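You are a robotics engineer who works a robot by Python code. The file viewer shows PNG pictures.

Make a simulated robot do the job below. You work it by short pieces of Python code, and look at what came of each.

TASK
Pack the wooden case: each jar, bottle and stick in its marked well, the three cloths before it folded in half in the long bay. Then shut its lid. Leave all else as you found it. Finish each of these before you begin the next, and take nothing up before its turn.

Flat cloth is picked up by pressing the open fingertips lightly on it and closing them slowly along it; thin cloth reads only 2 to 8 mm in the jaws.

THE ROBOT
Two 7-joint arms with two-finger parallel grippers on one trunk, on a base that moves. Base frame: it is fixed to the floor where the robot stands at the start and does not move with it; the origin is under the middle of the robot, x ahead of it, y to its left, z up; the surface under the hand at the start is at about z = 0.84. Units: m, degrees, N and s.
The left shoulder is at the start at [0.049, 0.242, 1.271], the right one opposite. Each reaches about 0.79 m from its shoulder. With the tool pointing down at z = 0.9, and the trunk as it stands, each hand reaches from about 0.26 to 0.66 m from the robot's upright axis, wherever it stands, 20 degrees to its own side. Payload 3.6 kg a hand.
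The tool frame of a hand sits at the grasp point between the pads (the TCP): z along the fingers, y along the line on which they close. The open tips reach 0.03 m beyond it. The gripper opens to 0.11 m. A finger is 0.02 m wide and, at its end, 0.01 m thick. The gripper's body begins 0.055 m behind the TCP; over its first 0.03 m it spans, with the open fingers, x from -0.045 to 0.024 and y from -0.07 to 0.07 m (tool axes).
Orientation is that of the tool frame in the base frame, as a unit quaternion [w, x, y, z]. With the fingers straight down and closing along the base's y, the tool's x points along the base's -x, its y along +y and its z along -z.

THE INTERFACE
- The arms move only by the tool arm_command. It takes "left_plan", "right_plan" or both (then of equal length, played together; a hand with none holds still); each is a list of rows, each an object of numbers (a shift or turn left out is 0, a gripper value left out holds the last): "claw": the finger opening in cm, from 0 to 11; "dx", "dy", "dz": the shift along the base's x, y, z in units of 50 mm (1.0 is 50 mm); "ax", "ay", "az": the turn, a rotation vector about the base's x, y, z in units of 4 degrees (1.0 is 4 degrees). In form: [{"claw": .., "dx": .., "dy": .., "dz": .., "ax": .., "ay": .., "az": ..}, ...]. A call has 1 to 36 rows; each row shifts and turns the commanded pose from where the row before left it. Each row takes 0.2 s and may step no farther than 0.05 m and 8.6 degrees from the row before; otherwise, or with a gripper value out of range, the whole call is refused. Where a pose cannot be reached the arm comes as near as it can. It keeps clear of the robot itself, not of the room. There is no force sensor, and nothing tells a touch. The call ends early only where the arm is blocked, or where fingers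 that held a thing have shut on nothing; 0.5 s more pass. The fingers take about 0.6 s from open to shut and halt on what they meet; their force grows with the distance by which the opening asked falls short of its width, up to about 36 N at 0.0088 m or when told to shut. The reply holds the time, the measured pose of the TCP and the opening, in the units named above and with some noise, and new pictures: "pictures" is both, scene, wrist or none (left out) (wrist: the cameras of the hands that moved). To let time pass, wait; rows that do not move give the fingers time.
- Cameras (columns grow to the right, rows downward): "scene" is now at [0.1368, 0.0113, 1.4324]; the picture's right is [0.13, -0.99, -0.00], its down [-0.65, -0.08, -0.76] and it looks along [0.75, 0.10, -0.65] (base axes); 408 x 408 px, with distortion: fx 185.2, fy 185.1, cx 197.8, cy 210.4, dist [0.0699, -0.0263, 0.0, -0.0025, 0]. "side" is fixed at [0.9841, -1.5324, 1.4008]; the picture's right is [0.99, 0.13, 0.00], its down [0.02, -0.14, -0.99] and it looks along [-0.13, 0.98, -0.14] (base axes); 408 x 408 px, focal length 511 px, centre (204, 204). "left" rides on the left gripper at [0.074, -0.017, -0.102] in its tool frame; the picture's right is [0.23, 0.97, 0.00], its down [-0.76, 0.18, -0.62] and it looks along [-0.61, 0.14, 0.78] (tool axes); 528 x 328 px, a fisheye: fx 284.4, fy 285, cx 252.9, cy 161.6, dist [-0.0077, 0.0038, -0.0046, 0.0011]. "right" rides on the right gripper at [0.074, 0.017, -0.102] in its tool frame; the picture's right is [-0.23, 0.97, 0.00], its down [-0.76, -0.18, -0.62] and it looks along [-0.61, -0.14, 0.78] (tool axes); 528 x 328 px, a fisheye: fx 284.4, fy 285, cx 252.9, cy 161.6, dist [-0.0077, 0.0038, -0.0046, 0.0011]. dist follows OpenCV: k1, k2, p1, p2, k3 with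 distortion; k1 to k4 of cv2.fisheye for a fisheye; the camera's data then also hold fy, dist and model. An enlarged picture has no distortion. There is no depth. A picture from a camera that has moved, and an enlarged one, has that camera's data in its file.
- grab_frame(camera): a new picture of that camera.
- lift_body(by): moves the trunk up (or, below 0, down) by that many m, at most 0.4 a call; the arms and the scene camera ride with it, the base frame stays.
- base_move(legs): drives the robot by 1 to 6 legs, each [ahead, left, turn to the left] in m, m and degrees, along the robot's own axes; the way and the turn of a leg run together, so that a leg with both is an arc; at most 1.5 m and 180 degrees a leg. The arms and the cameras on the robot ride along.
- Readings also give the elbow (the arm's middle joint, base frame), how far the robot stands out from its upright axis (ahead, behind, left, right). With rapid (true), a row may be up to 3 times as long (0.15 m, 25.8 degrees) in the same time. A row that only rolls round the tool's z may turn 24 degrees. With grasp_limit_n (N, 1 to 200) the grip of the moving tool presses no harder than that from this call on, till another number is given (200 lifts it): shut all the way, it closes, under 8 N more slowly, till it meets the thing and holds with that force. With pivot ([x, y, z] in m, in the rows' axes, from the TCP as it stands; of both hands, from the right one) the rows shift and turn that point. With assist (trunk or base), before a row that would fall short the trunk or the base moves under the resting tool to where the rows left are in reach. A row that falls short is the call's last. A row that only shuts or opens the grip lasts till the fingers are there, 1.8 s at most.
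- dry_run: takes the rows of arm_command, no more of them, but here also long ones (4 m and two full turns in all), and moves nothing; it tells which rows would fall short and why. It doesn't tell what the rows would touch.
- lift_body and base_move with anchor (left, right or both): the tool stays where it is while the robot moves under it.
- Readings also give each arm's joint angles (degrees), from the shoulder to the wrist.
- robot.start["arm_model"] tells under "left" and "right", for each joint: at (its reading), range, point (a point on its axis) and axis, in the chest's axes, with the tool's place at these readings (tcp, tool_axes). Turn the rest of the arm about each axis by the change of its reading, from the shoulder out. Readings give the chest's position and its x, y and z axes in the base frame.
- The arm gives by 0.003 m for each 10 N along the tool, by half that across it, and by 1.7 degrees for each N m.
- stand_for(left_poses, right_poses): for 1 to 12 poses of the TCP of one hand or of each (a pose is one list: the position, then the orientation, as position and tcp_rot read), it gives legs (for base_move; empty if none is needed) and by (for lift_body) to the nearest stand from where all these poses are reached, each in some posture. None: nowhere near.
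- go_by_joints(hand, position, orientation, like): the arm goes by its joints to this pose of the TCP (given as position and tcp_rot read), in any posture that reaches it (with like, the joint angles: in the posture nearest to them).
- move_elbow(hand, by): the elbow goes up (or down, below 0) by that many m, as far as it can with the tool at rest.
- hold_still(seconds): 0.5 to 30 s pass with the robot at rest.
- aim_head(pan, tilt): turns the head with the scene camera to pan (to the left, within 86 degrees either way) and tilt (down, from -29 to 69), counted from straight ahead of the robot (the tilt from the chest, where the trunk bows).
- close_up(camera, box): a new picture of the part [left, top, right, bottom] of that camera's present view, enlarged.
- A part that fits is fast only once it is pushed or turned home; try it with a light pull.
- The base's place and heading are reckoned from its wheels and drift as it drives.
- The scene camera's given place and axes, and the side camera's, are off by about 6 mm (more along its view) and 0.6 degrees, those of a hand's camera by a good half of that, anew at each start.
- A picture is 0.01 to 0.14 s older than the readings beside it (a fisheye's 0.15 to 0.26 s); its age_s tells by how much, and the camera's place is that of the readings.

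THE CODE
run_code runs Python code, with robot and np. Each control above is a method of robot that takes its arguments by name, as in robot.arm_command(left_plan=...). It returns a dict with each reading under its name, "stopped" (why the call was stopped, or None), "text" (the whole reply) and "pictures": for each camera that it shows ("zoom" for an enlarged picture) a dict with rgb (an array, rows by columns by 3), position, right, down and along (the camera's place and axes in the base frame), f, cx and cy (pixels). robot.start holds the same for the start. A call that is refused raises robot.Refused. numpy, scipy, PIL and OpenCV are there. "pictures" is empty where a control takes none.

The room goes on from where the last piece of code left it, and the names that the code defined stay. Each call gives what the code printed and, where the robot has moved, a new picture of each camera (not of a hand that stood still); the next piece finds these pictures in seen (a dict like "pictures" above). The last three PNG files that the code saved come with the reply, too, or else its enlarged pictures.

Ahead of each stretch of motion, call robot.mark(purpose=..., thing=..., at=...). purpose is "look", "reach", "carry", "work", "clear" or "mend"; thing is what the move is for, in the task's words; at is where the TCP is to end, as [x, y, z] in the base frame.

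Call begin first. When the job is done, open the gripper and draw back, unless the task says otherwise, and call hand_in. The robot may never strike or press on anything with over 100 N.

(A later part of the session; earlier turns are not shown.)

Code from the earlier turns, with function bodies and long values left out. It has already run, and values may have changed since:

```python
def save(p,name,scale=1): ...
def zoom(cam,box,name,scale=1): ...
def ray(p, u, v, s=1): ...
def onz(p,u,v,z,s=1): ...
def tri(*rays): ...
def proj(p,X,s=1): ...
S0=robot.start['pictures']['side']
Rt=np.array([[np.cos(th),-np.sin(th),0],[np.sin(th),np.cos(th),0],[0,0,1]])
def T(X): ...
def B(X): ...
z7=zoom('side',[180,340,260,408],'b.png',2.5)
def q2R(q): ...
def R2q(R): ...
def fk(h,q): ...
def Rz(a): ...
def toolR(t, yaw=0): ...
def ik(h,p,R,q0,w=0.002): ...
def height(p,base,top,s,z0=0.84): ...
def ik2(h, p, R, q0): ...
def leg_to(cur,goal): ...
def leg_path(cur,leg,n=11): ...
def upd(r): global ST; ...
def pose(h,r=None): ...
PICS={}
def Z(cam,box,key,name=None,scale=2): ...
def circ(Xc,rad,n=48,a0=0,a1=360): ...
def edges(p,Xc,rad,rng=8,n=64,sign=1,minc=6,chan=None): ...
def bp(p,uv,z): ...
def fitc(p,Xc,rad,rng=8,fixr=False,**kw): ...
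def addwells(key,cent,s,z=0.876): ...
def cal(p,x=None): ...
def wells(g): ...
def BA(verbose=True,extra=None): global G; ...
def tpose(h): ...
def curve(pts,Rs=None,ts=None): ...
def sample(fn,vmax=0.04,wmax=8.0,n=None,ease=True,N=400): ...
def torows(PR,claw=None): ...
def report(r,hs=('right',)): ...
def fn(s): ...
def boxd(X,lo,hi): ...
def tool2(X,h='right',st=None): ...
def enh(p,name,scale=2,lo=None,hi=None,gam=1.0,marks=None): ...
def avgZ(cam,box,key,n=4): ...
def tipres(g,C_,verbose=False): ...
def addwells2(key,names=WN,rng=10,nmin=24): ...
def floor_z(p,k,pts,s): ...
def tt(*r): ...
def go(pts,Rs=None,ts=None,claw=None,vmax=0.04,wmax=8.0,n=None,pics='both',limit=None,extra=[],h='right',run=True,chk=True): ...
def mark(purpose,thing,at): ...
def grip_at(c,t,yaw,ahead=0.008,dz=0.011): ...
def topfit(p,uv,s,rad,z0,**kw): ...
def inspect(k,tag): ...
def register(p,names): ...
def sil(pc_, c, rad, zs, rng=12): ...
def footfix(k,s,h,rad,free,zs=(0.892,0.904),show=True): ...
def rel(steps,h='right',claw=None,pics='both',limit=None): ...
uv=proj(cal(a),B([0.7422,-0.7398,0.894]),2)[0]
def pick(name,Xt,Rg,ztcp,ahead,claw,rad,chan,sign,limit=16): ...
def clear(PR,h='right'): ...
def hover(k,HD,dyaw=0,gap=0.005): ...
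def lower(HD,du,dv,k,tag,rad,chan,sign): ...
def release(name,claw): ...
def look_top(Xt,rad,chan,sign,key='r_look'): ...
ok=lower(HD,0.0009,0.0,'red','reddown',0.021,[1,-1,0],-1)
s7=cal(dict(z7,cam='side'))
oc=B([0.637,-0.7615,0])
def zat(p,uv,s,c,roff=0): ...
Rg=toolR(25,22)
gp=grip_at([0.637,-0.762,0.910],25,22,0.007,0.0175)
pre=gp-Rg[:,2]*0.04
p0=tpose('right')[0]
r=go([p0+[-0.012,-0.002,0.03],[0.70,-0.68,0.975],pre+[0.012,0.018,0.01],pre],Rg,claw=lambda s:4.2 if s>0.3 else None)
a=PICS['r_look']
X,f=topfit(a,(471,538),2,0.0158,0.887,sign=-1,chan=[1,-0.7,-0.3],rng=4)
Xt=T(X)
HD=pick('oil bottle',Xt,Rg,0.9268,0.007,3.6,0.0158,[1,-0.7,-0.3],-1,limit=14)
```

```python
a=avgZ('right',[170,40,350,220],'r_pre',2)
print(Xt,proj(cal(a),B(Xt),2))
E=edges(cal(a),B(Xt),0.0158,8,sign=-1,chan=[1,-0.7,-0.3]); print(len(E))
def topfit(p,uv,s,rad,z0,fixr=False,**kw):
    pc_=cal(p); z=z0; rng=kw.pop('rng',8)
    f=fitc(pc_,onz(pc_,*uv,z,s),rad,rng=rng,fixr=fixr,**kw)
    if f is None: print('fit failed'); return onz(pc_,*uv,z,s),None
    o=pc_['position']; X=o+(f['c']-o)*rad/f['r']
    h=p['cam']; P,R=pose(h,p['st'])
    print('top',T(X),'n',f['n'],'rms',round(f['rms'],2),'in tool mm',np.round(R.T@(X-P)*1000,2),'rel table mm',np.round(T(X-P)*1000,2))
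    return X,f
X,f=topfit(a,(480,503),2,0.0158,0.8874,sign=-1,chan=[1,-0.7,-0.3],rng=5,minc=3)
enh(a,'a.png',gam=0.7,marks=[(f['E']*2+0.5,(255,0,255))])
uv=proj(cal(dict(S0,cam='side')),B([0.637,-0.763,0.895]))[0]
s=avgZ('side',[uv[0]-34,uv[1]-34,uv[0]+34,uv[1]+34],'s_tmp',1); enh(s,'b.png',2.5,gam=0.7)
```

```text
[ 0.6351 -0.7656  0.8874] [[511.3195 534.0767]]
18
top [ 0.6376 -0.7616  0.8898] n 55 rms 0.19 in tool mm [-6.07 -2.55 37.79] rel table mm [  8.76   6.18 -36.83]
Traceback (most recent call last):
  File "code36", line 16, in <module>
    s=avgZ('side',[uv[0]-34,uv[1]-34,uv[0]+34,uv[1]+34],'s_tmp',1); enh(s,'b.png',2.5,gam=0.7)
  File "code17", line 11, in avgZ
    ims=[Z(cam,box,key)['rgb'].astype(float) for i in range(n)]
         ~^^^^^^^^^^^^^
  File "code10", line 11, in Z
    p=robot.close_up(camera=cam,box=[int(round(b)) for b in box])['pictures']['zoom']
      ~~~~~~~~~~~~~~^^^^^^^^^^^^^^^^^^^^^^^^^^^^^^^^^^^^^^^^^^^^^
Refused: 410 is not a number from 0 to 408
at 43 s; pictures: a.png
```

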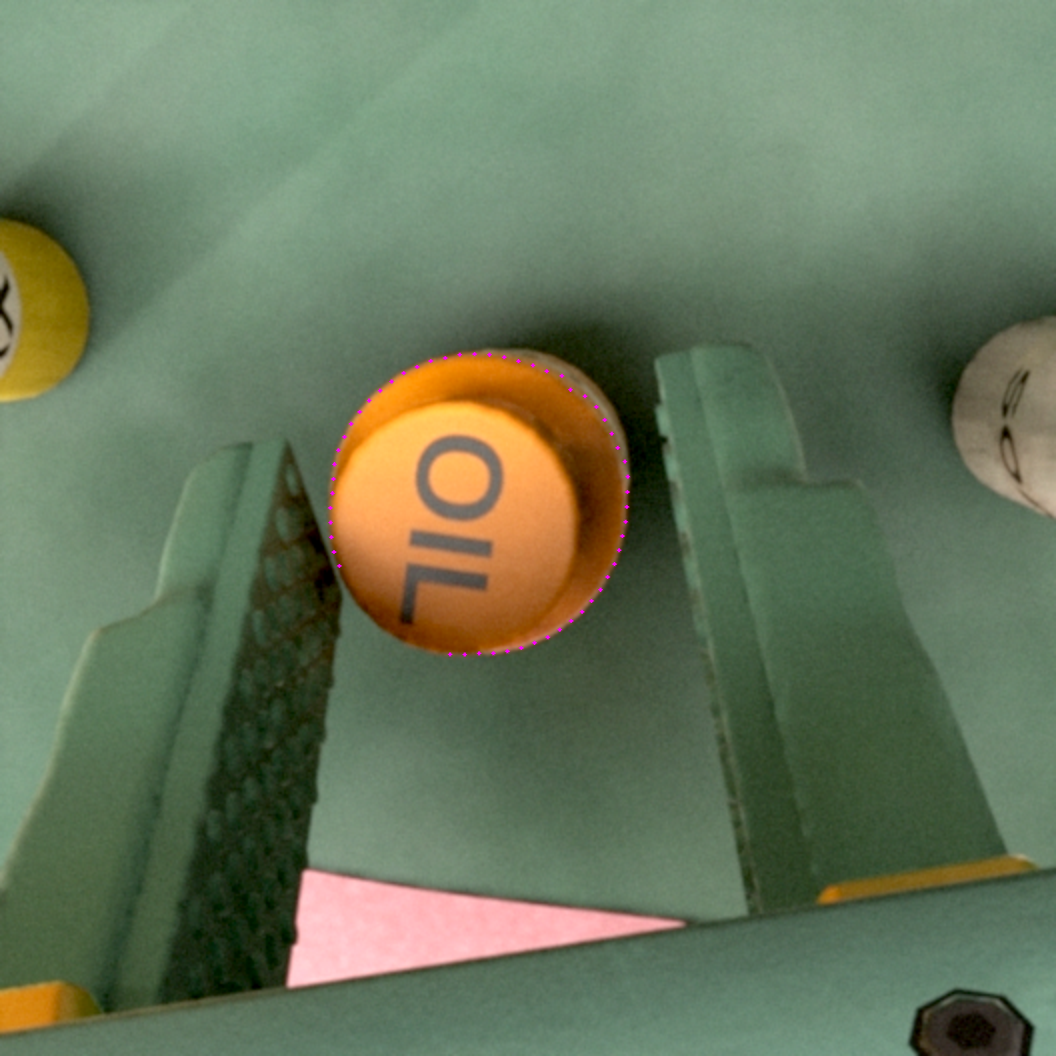

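```python
r=robot.hold_still(seconds=0.5); report(r)
a=avgZ('right',[170,40,350,220],'r_pre',2)
X,f=topfit(a,(480,503),2,0.0158,0.8874,sign=-1,chan=[1,-0.7,-0.3],rng=8,minc=3)
X2,f2=topfit(a,(456,524),2,0.0119,0.908,sign=-1,chan=[1,0,-1],rng=4,minc=3,fixr=True)
enh(a,'a.png',gam=0.7,marks=[(f['E']*2+0.5,(255,0,255)),(f2['E']*2+0.5,(0,0,255))])
s=avgZ('side',[162,340,230,408],'s_tmp',1); enh(s,'b.png',2.5,gam=0.7)
```

```text
stopped: None t 43.7
right [ 0.6288 -0.7679  0.9267] tilt 24.94 ydir [ 0.372 -0.928  0.002] w 0.035 [86.9, 82.2, -114.9, 110.7, -134.2, 45.7, 28.4] elbow [ 0.3733 -0.9684  1.2489]
chest [ 0.1265 -0.4726  1.2718]
top [ 0.6375 -0.7617  0.8897] n 54 rms 0.17 in tool mm [-6.15 -2.53 37.89] rel table mm [  8.74   6.16 -36.95]
top [ 0.6373 -0.7616  0.908 ] n 56 rms 0.17 in tool mm [ 1.37 -2.68 21.26] rel table mm [  8.49   6.25 -18.7 ]
at 44 s; pictures: scene, side, a.png, b.png
```

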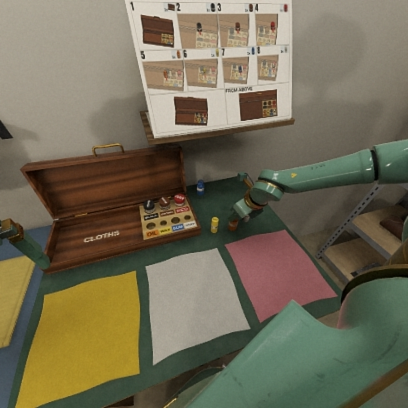

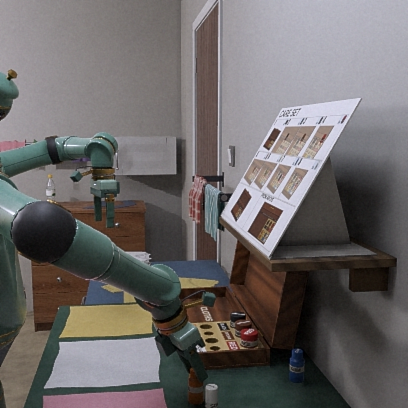

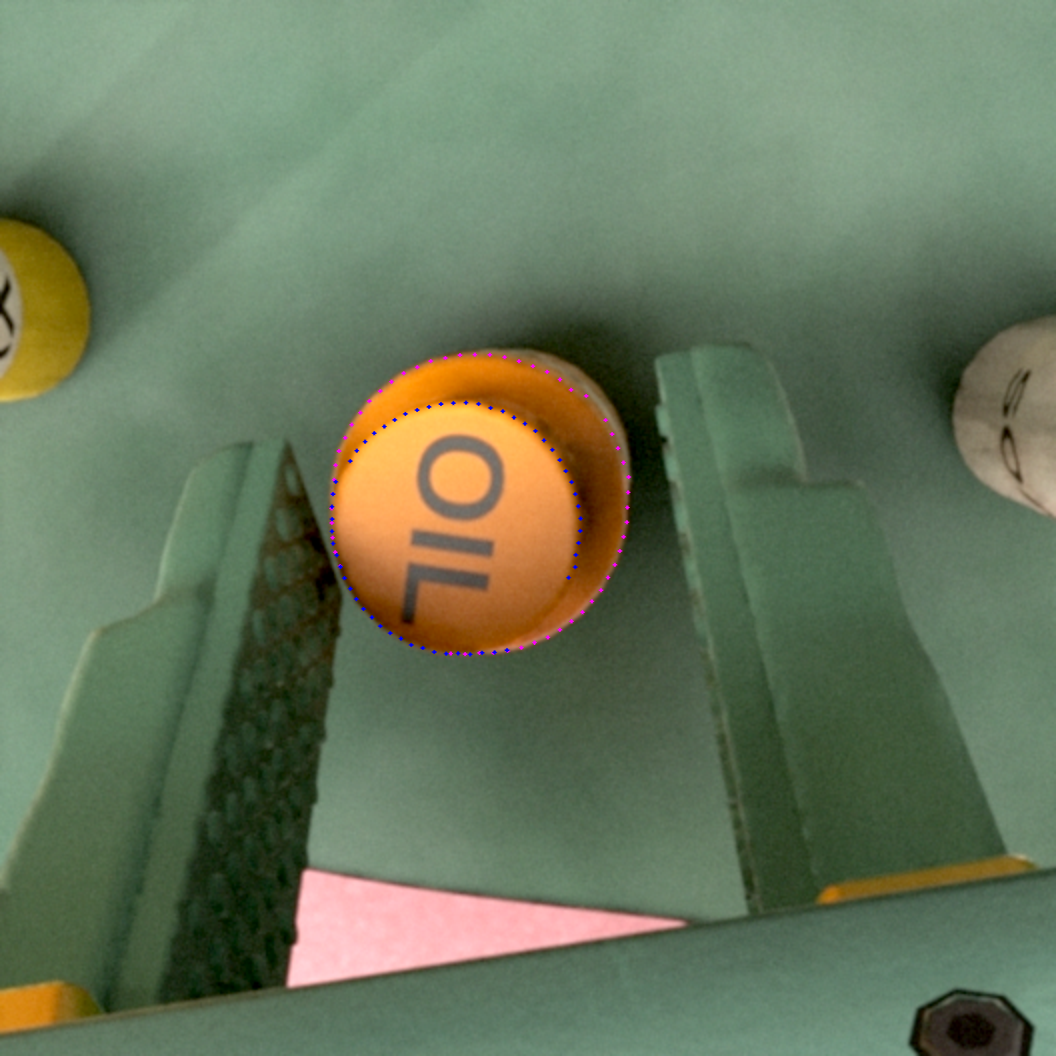

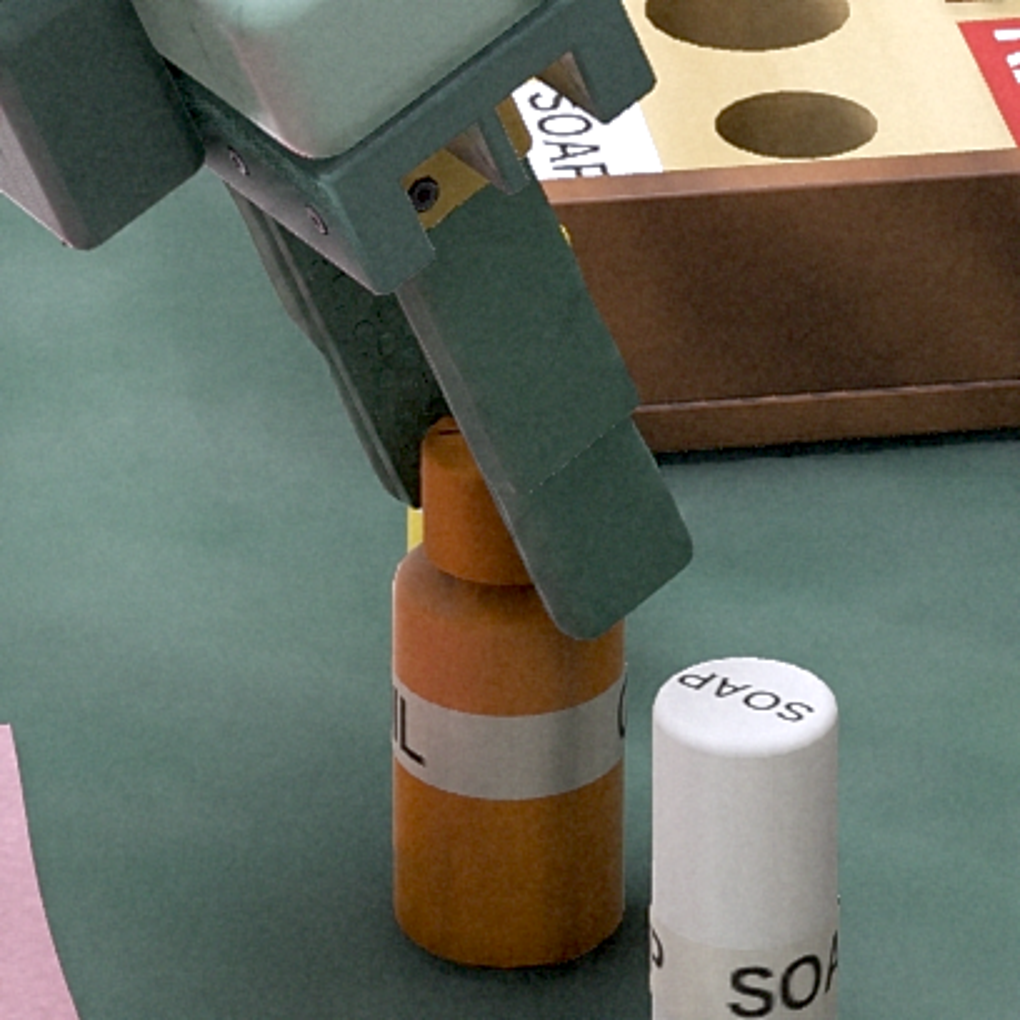

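```python
d=T(X2)-tpose('right')[0]; hd=np.array([np.cos(np.radians(22)),np.sin(np.radians(22)),0])
sh=np.array([d[0],d[1],0])-hd*0.007+Rg[:,1]*0.0002+[0,0,0.0008]; print(sh)
mark('reach','oil bottle',tpose('right')[0]+sh)
r=rel([tuple(sh),(0,0,0),(0,0,0,0)],limit=14,pics='none')
def heldfit(name,Xg,rad,chan,sign,fixr=True,rng=10):
    a=avgZ('right',[170,40,350,220],'r_held',2)
    X,f=topfit(a,proj(cal(a),Xg,2)[0],2,rad,Xg[2],sign=sign,chan=chan,fixr=fixr,rng=rng,minc=3)
    enh(a,'a.png',gam=0.7,marks=[(f['E']*2+0.5,(255,0,255))] if f else None)
    P,R=pose('right')
    return dict(held=R.T@(X-P),z=P[2],R=Rt.T@R,name=name)
HD=heldfit('oil bottle',X2,0.0119,[1,0,-1],-1,rng=5)
s=avgZ('side',[162,340,230,408],'s_tmp',1); enh(s,'b.png',2.5,gam=0.7)
```

```text
[0.0021 0.0034 0.0008]
stopped: None t 45.2
right [ 0.6304 -0.7646  0.9277] tilt 24.87 ydir [ 0.373 -0.928 -0.001] w 0.0225 [86.9, 81.6, -114.6, 110.4, -134.0, 46.1, 28.5] elbow [ 0.3769 -0.9665  1.2489]
chest [ 0.1262 -0.4727  1.2719]
top [ 0.6372 -0.7623  0.908 ] n 48 rms 0.18 in tool mm [-1.8   0.41 20.88] rel table mm [  6.78   2.3  -19.7 ]
at 45 s; pictures: scene, right, side, a.png, b.png
```

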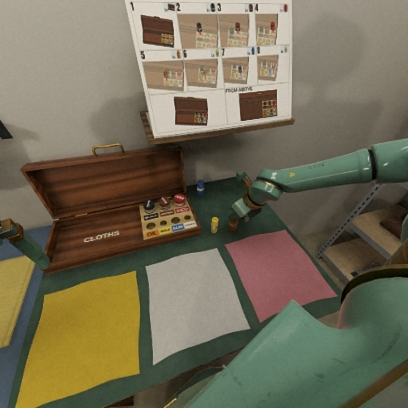

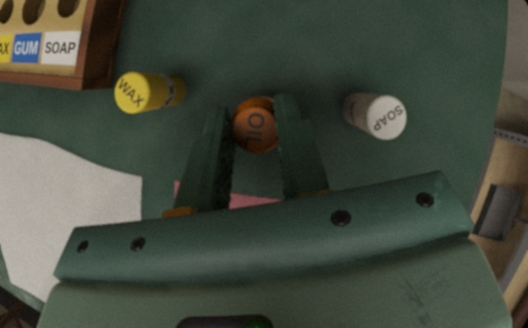

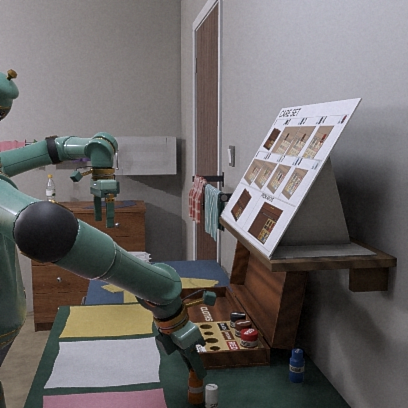

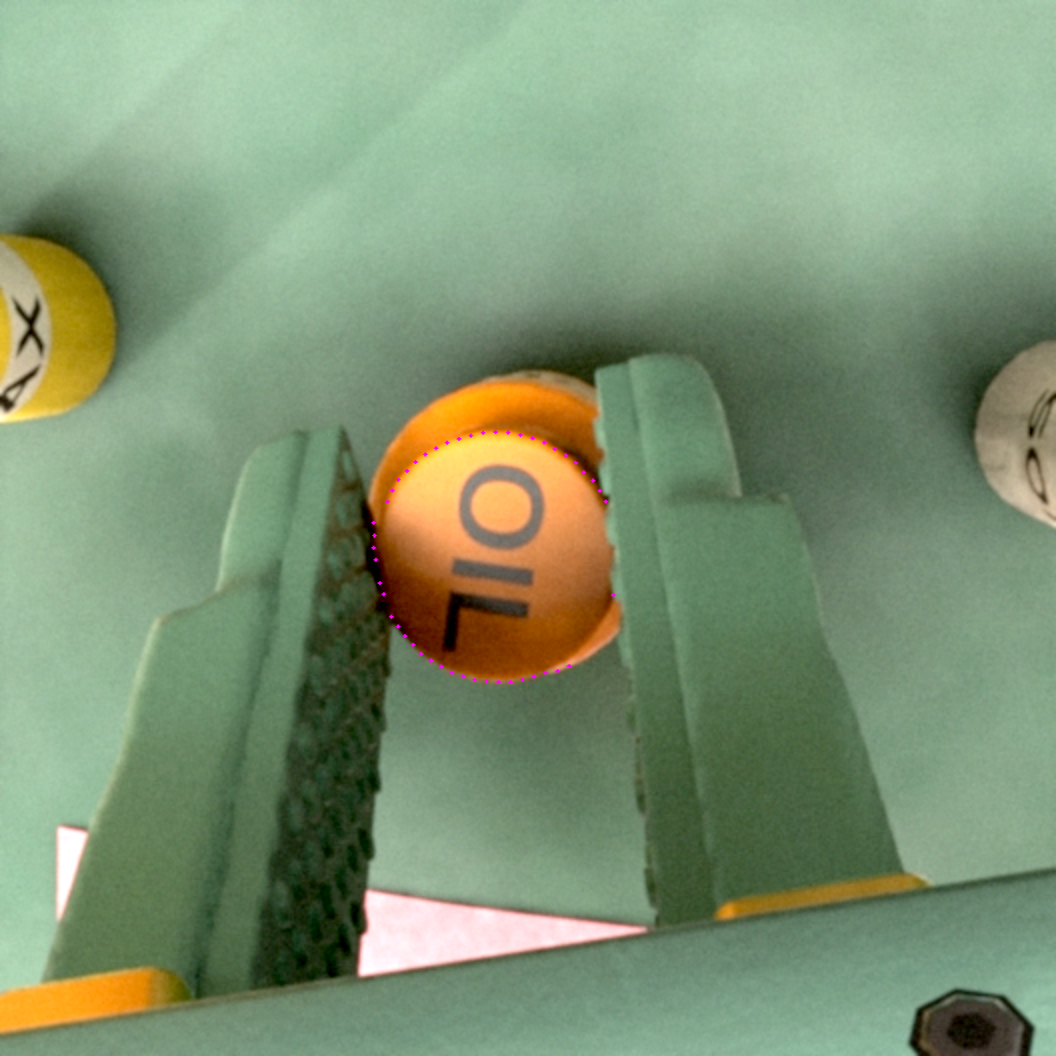

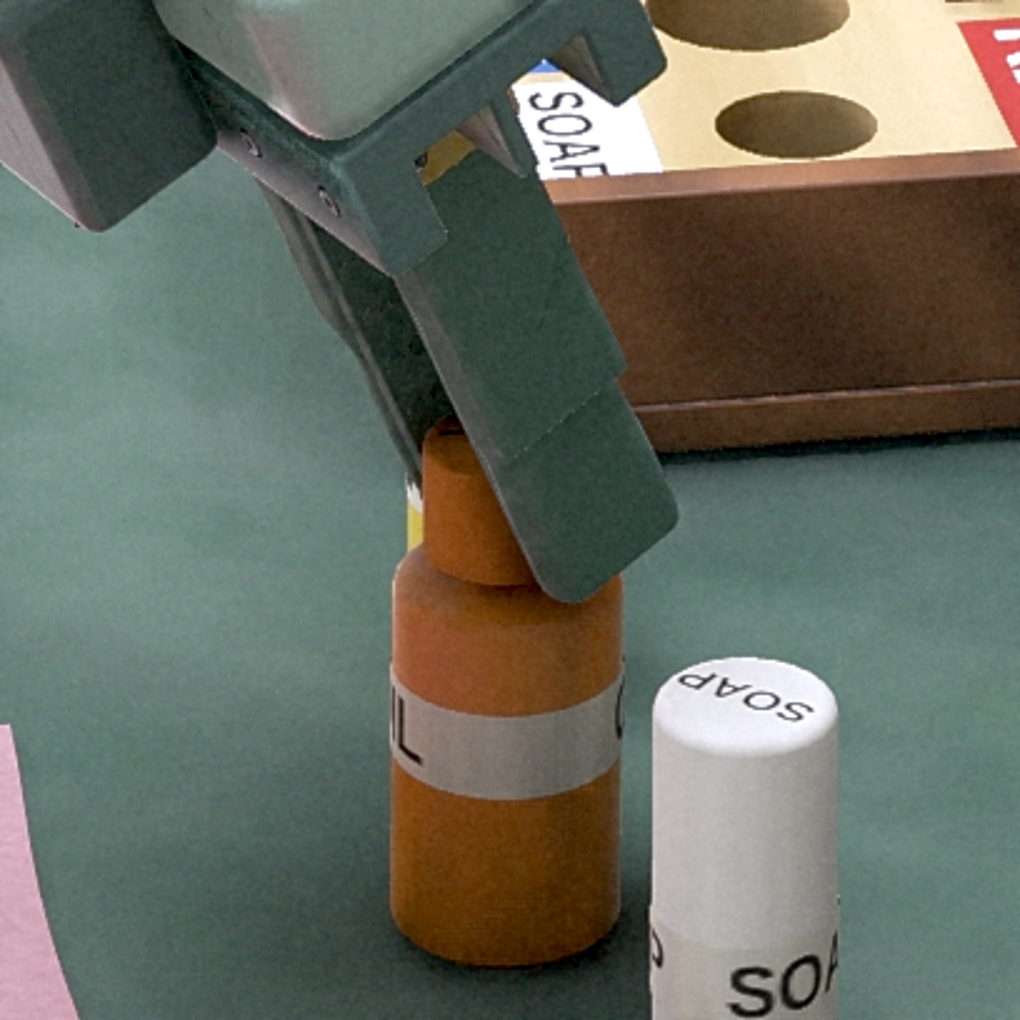

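```python
ZERO=[{'dx':0.0}]
BIAS=np.array([-0.0005,0.0006,0])
hov,Rw=hover('oil',HD,-4); print(hov)
mark('carry','oil bottle',hov-[0,0,0.025])
p0=tpose('right')[0]
r=go([p0+[0.012,0,0.032],[0.693,-0.725,0.986],[0.70,-0.52,0.984],hov],Rw,vmax=0.042,extra=ZERO)
if r:
    a,b,s_,h_=inspect('oil','oilhov')
    dx,mk=footfix('oil',s_,h_,0.0158,['wax','gum','soap'],zs=(0.887,0.895))
```

```text
[ 0.702  -0.4637  0.971 ]
rows 12 clear [0.017 0.055 0.122]
stopped: None t 48.0
right [ 0.7022 -0.4643  0.971 ] tilt 24.8 ydir [ 0.307 -0.952  0.001] w 0.0225 [90.8, 30.9, -107.7, 87.2, -135.7, 68.6, 48.8] elbow [ 0.527  -0.7424  1.243 ]
chest [ 0.1265 -0.4727  1.2723]
  reg side 3 [-0.01  0.11  0.  ] sd [0.01 0.02]
   side L [-0.64 -0.65 -0.56 -0.15 -0.26 -0.35 -0.34] R [-0.37 -0.4  -0.4  -0.4  -0.37 -0.06 -0.1 ]
  reg scene 2 [0.17 0.15 0.  ] sd [0.02 0.  ]
   scene L [-0.6  -0.55 -0.55 -0.57 -0.61 -0.63 -4.84] R [-0.47 -0.55 -0.59  0.22  0.29  4.76  4.32]
item minus well (u,v) mm [ 0.34 -0.17]
at 48 s; pictures: scene, right, side, a.png, b.png, c.png
```

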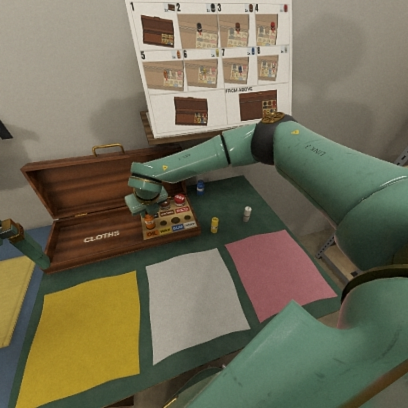

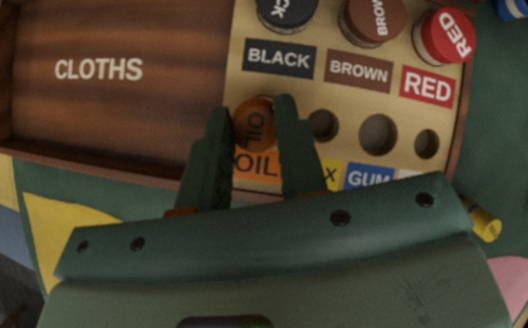

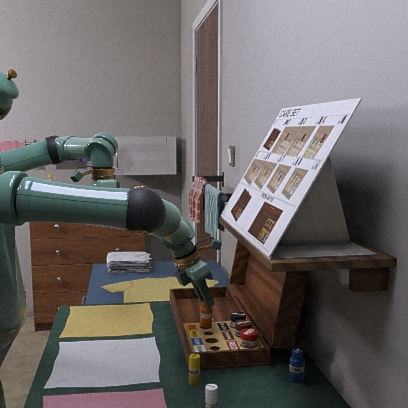

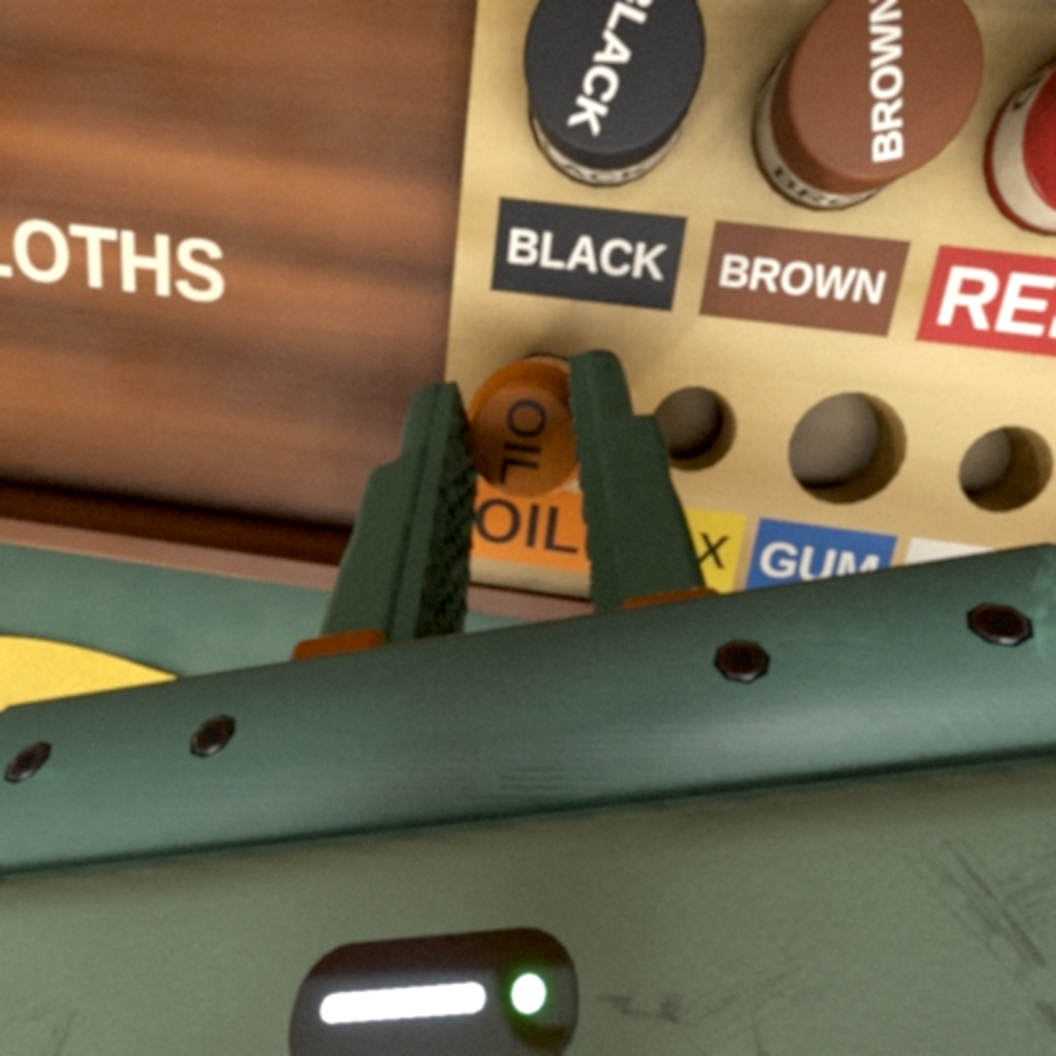

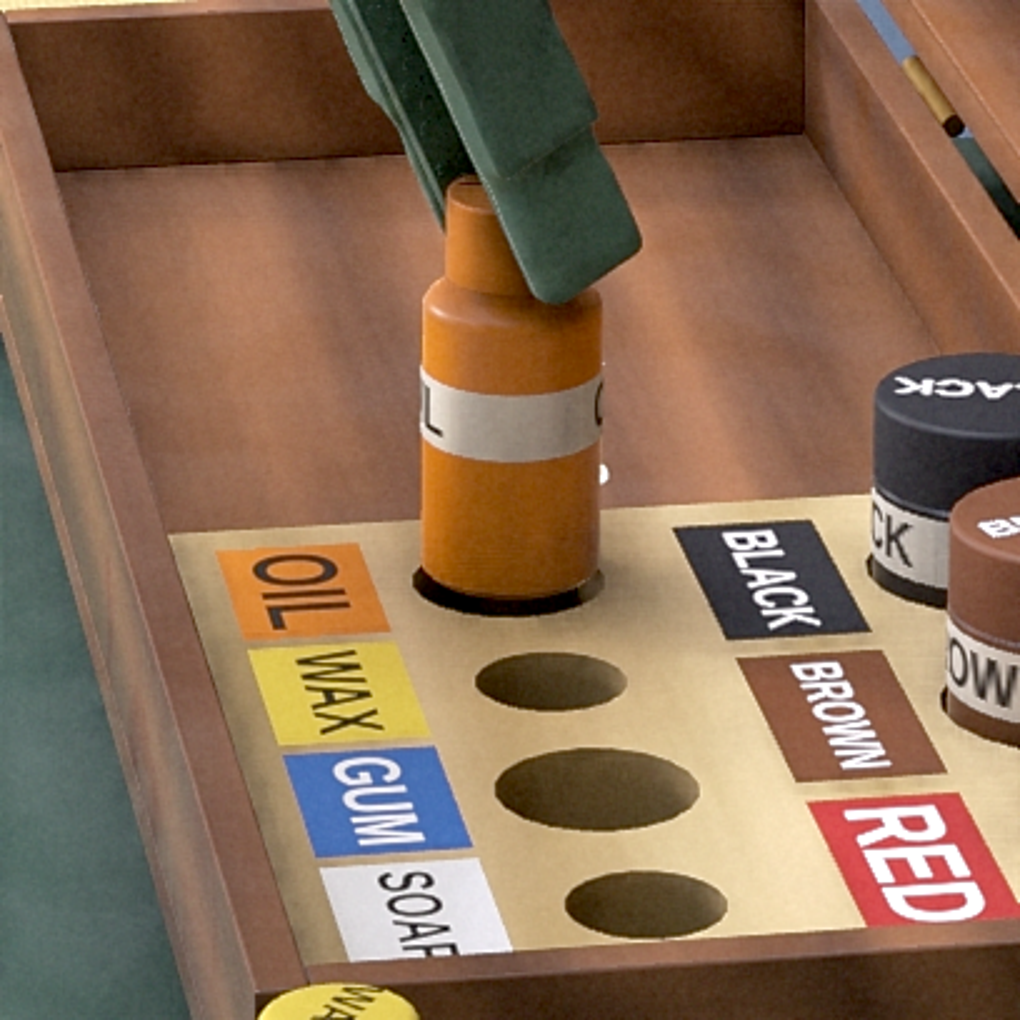

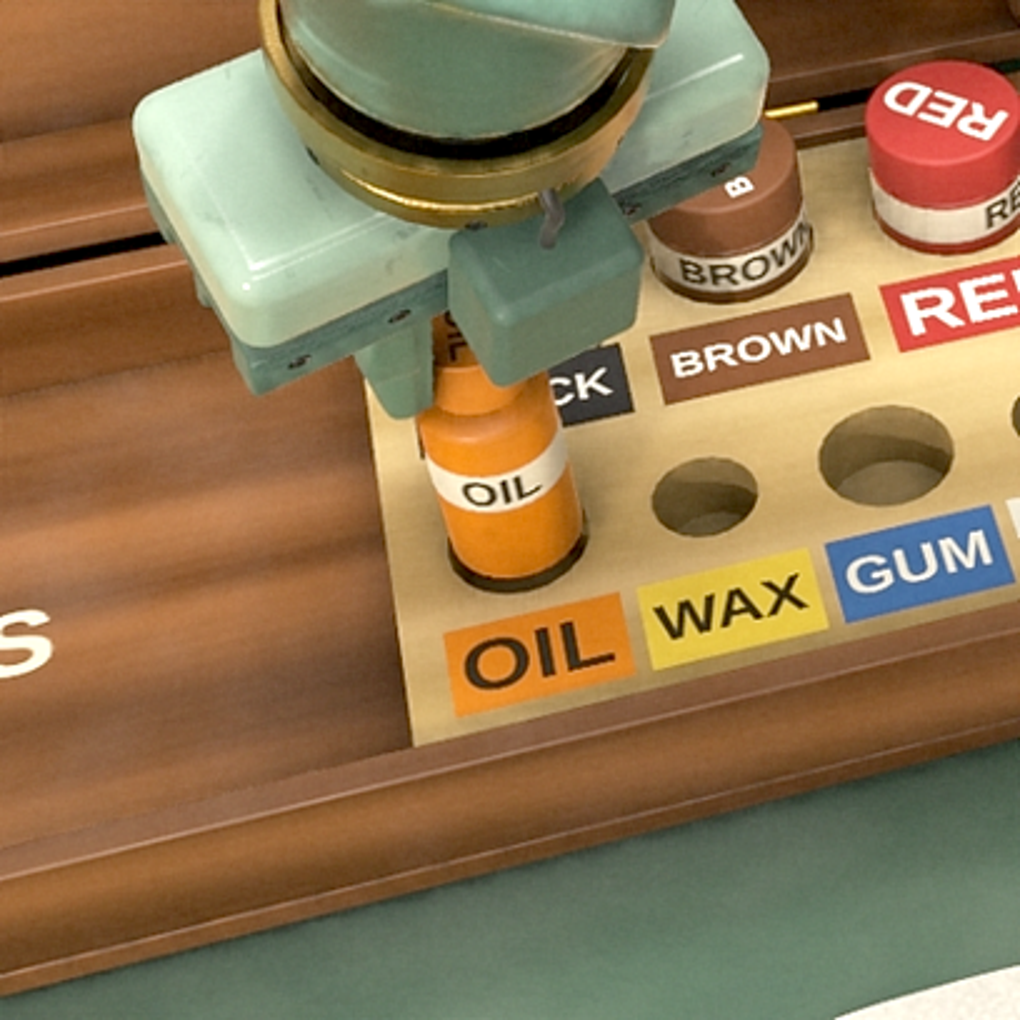

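```python
def lower(HD,du,dv,k,tag):
    p0=tpose('right')[0]; D=p0[2]-(HD['z']+0.0182)
    r=rel([(du,dv,-0.002),(0,0,-0.004),(0,0,-0.006),(0,0,-(D-0.018)),(0,0,-0.004),(0,0,-0.002)],pics='none')
    a,b,s,h=inspect(k,tag)
    P,R=pose('right'); print('z over goal',round((P[2]-HD['z']-0.0185)*1000,1))
    X=P+R@HD['held']; enh(a,'a.png',gam=0.7,marks=[(proj(cal(a),circ(X,0.0119),2),(255,0,255))])
lower(HD,-0.0003,0.0005,'oil','oildown')
```

```text
stopped: None t 49.5
right [ 0.7024 -0.4636  0.9465] tilt 24.79 ydir [ 0.309 -0.951  0.001] w 0.0225 [87.8, 29.9, -107.9, 84.7, -137.2, 66.4, 49.9] elbow [ 0.5255 -0.7369  1.228 ]
chest [ 0.1262 -0.4725  1.2723]
z over goal 0.3
at 49 s; pictures: scene, right, side, b.png, c.png, a.png
```

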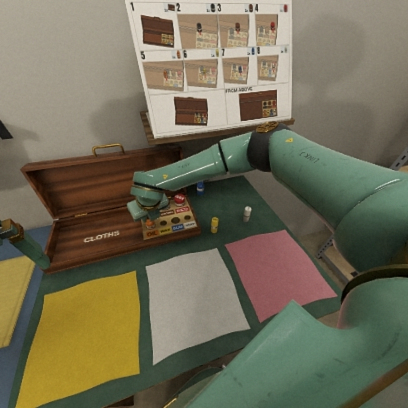

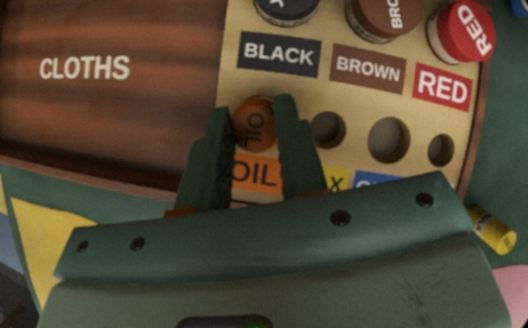

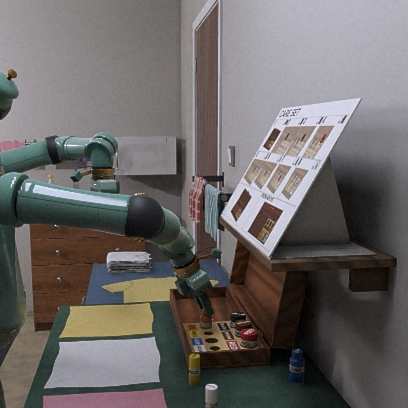

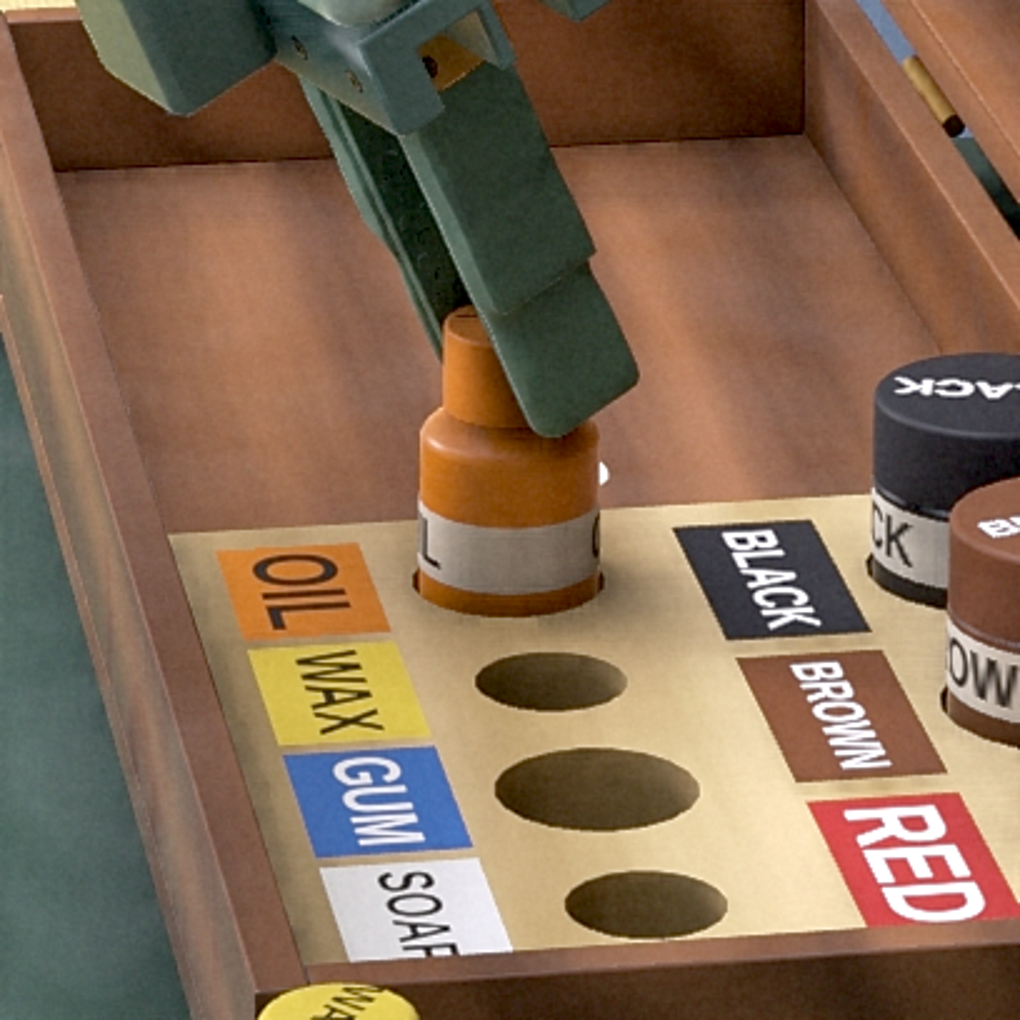

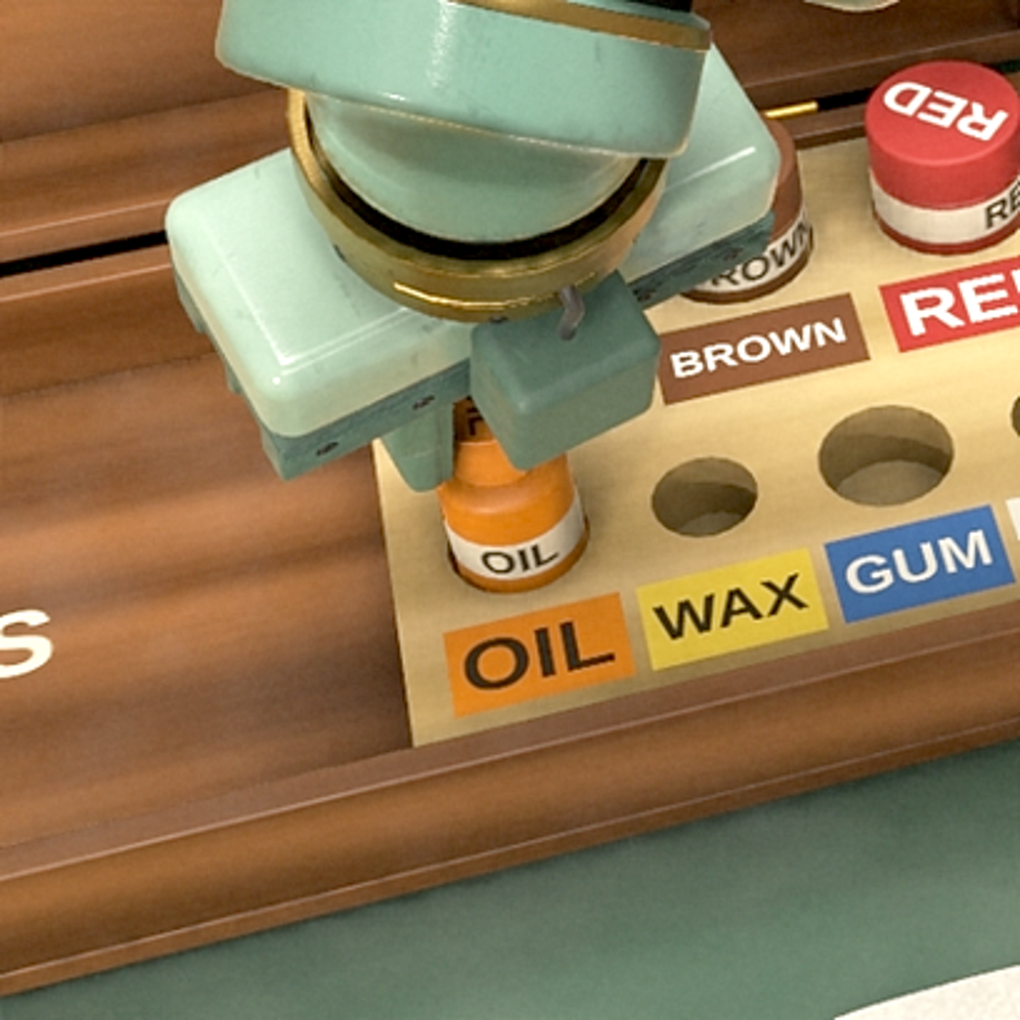

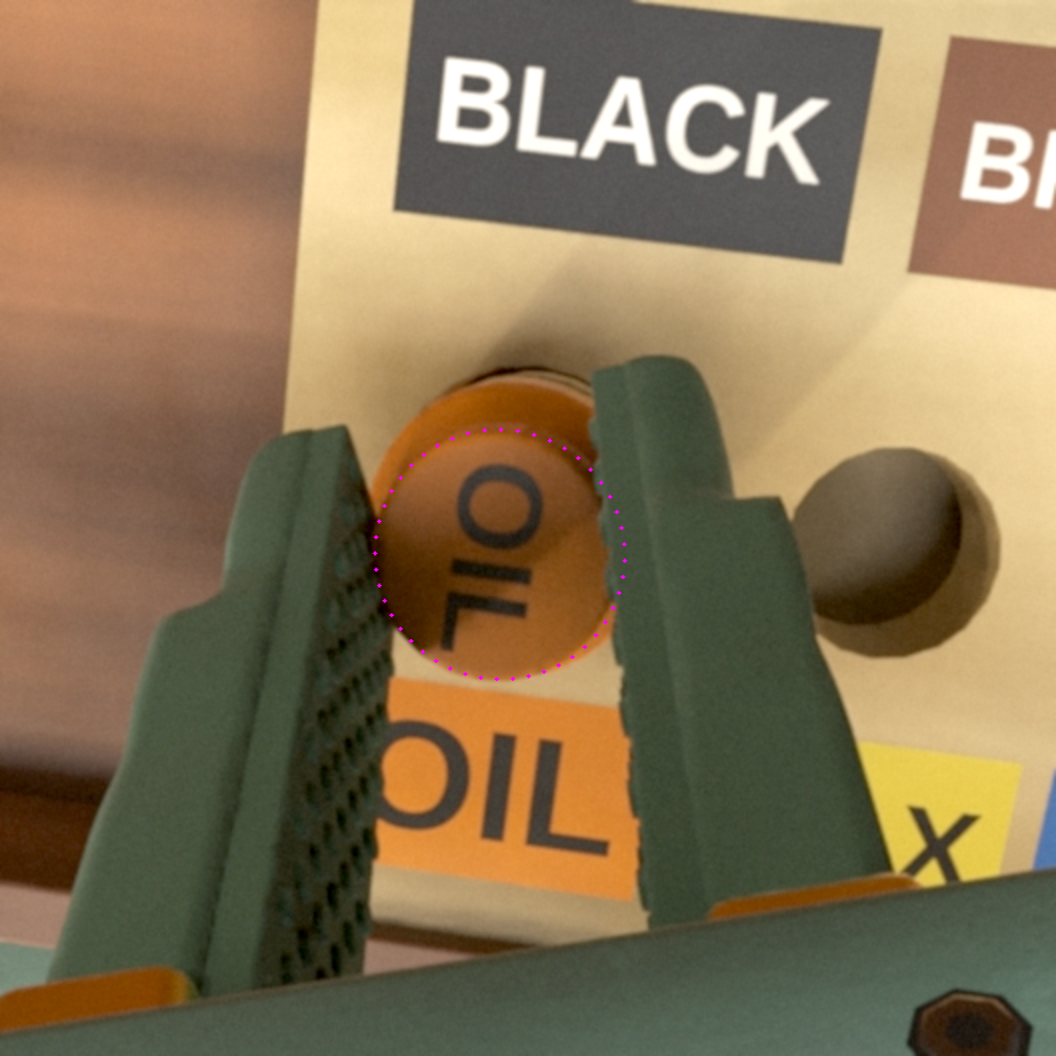

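```python
release('oil bottle',3.3)
Rg=toolR(25,22); gp=grip_at([0.6455,-0.6886,0.9045],25,22,0.007,0.016); pre=gp-Rg[:,2]*0.035
p0=tpose('right')[0]
mark('reach','wax stick',gp)
r=go([p0+[-0.010,-0.003,0.026],[0.66,-0.57,0.977],[0.63,-0.675,0.966],pre],Rg,claw=lambda s:4.0 if s>0.3 else None,extra=ZERO*2)
if r: Xt=look_top([0.6455,-0.6886,0.9025],0.0119,[0.5,0.5,-1],-1)
```

```text
stopped: None t 50.0
right [ 0.7018 -0.463   0.9457] tilt 24.79 ydir [ 0.309 -0.951  0.001] w 0.0327 [87.7, 29.8, -107.9, 84.8, -137.4, 66.4, 50.0] elbow [ 0.5257 -0.7369  1.2271]
chest [ 0.1265 -0.4725  1.2723]
rows 11 clear [0.033 0.066 0.117]
stopped: None t 52.3
right [ 0.6253 -0.6974  0.9523] tilt 24.94 ydir [ 0.372 -0.928  0.002] w 0.0396 [92.7, 74.6, -116.9, 117.0, -141.8, 55.9, 39.3] elbow [ 0.4095 -0.9449  1.2539]
chest [ 0.1263 -0.4727  1.2723]
top [ 0.6452 -0.6886  0.9042] n 64 rms 0.09 in tool mm [-0.57 -0.88 52.79] rel table mm [ 19.89   8.82 -48.11]
at 52 s; pictures: scene, right, side, a.png
```

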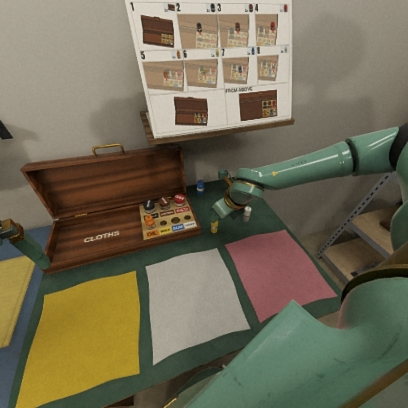

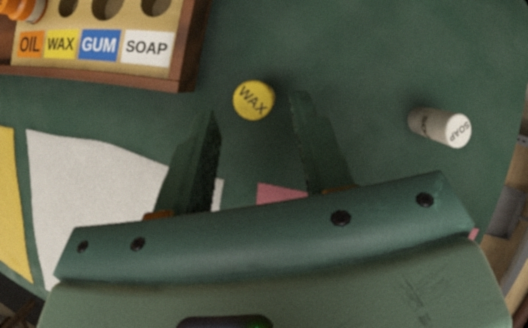

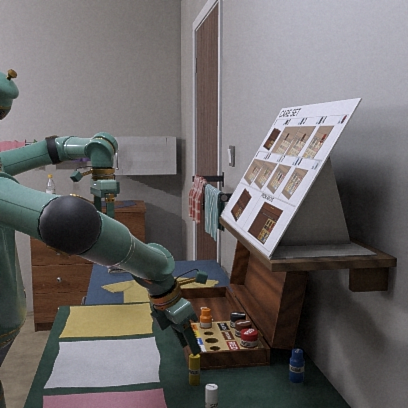

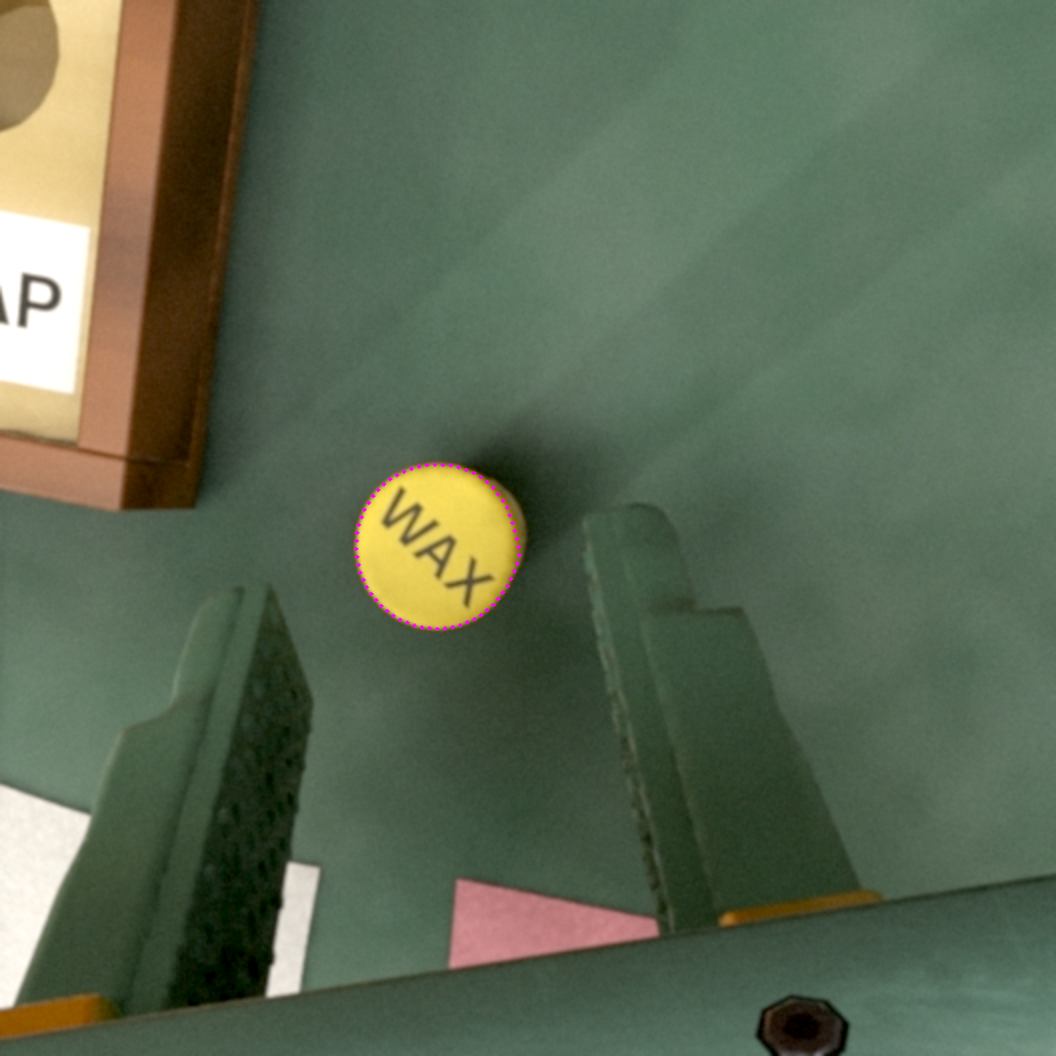

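```python
def pick2(name,Xt,Rg,ztcp,ahead,claw,rad,chan,sign,limit=14,via=[],vmax=0.025,ts=None):
    hd=Rg[:,2].copy(); hd[2]=0; hd/=np.linalg.norm(hd)
    gp=np.array([Xt[0],Xt[1],ztcp])-hd*ahead
    mark('reach',name,gp)
    r=go(via+[gp],Rg,claw=claw,vmax=vmax,pics='none',extra=ZERO*2,ts=ts)
    if r is None or r['stopped']: return None
    a=avgZ('right',[170,40,350,220],'r_pre',2)
    X,f=topfit(a,proj(cal(a),B(Xt),2)[0],2,rad,Xt[2],sign=sign,chan=chan,fixr=True,rng=14,minc=3)
    P,R=pose('right'); t=R.T@(X-P)
    if f is None or f['n']<35 or abs(t[1])>0.0011:
        print('off centre, not closed'); enh(a,'a.png',gam=0.7,marks=[(f['E']*2+0.5,(255,0,255))] if f else None); return None
    r=robot.arm_command(right_plan=[{'claw':0}],grasp_limit_n=limit,pictures='none'); report(r)
    return heldfit(name,X,rad,chan,sign,rng=8)
HD=pick2('wax stick',[Xt[0],Xt[1],0.9035],Rg,0.9205,0.007,3.4,0.0119,[0.5,0.5,-1],-1)
if HD:
    BIAS=np.array([-0.0007,0.0008,0])
    hov,Rw=hover('wax',HD,-4); print(hov)
    mark('carry','wax stick',hov-[0,0,0.025])
    p0=tpose('right')[0]
    r=go([p0+[0.002,0.003,0.036],[0.665,-0.645,0.978],[0.695,-0.545,0.976],hov],Rw,vmax=0.04,extra=ZERO)
    if r:
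        a,b,s_,h_=inspect('wax','waxhov')
        dx,mk=footfix('wax',s_,h_,0.0119,['gum','soap'],zs=(0.887,0.895))
```

```text
rows 6 clear [0.08  0.13  0.253]
stopped: None t 53.6
right [ 0.6386 -0.6906  0.9206] tilt 24.94 ydir [ 0.372 -0.928  0.002] w 0.0357 [87.8, 69.8, -116.5, 110.8, -142.9, 51.1, 43.0] elbow [ 0.4273 -0.9285  1.2418]
chest [ 0.1263 -0.4727  1.2723]
top [ 0.6453 -0.6878  0.9035] n 62 rms 0.14 in tool mm [-0.64 -0.16 18.56] rel table mm [  6.67   2.81 -17.1 ]
stopped: None t 54.6
right [ 0.6391 -0.6904  0.9205] tilt 24.94 ydir [ 0.372 -0.928  0.002] w 0.0228 [87.8, 69.7, -116.4, 110.6, -142.6, 51.1, 42.8] elbow [ 0.4285 -0.9278  1.242 ]
chest [ 0.1264 -0.4726  1.2723]
top [ 0.6459 -0.688   0.9035] n 55 rms 0.14 in tool mm [-0.58  0.33 18.48] rel table mm [  6.88   2.37 -17.  ]
[ 0.7013 -0.5096  0.9638]
rows 9 clear [0.027 0.058 0.121]
stopped: None t 56.7
right [ 0.7014 -0.5094  0.9641] tilt 25.05 ydir [ 0.311 -0.95   0.001] w 0.0228 [92.2, 38.0, -111.0, 92.6, -135.9, 64.8, 49.6] elbow [ 0.5196 -0.7799  1.2483]
chest [ 0.1266 -0.4726  1.2714]
  reg side 2 [-0.01  0.11  0.  ] sd [0.   0.01]
   side L [-0.06 -0.06 -0.05 -0.06 -0.01 -0.01 -0.01] R [-0.4  -0.37 -0.32 -0.33 -0.34 -0.34 -0.29]
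  reg scene 2 [0.09 0.16 0.  ] sd [0.01 0.01]
   scene L [-0.59 -0.52 -0.44 -0.4  -0.46 -0.48 -0.49] R [2.69 2.13 2.3  2.45 2.57 3.6  4.31]
item minus well (u,v) mm [0.38 1.03]
at 57 s; pictures: scene, right, side, a.png, b.png, c.png
```

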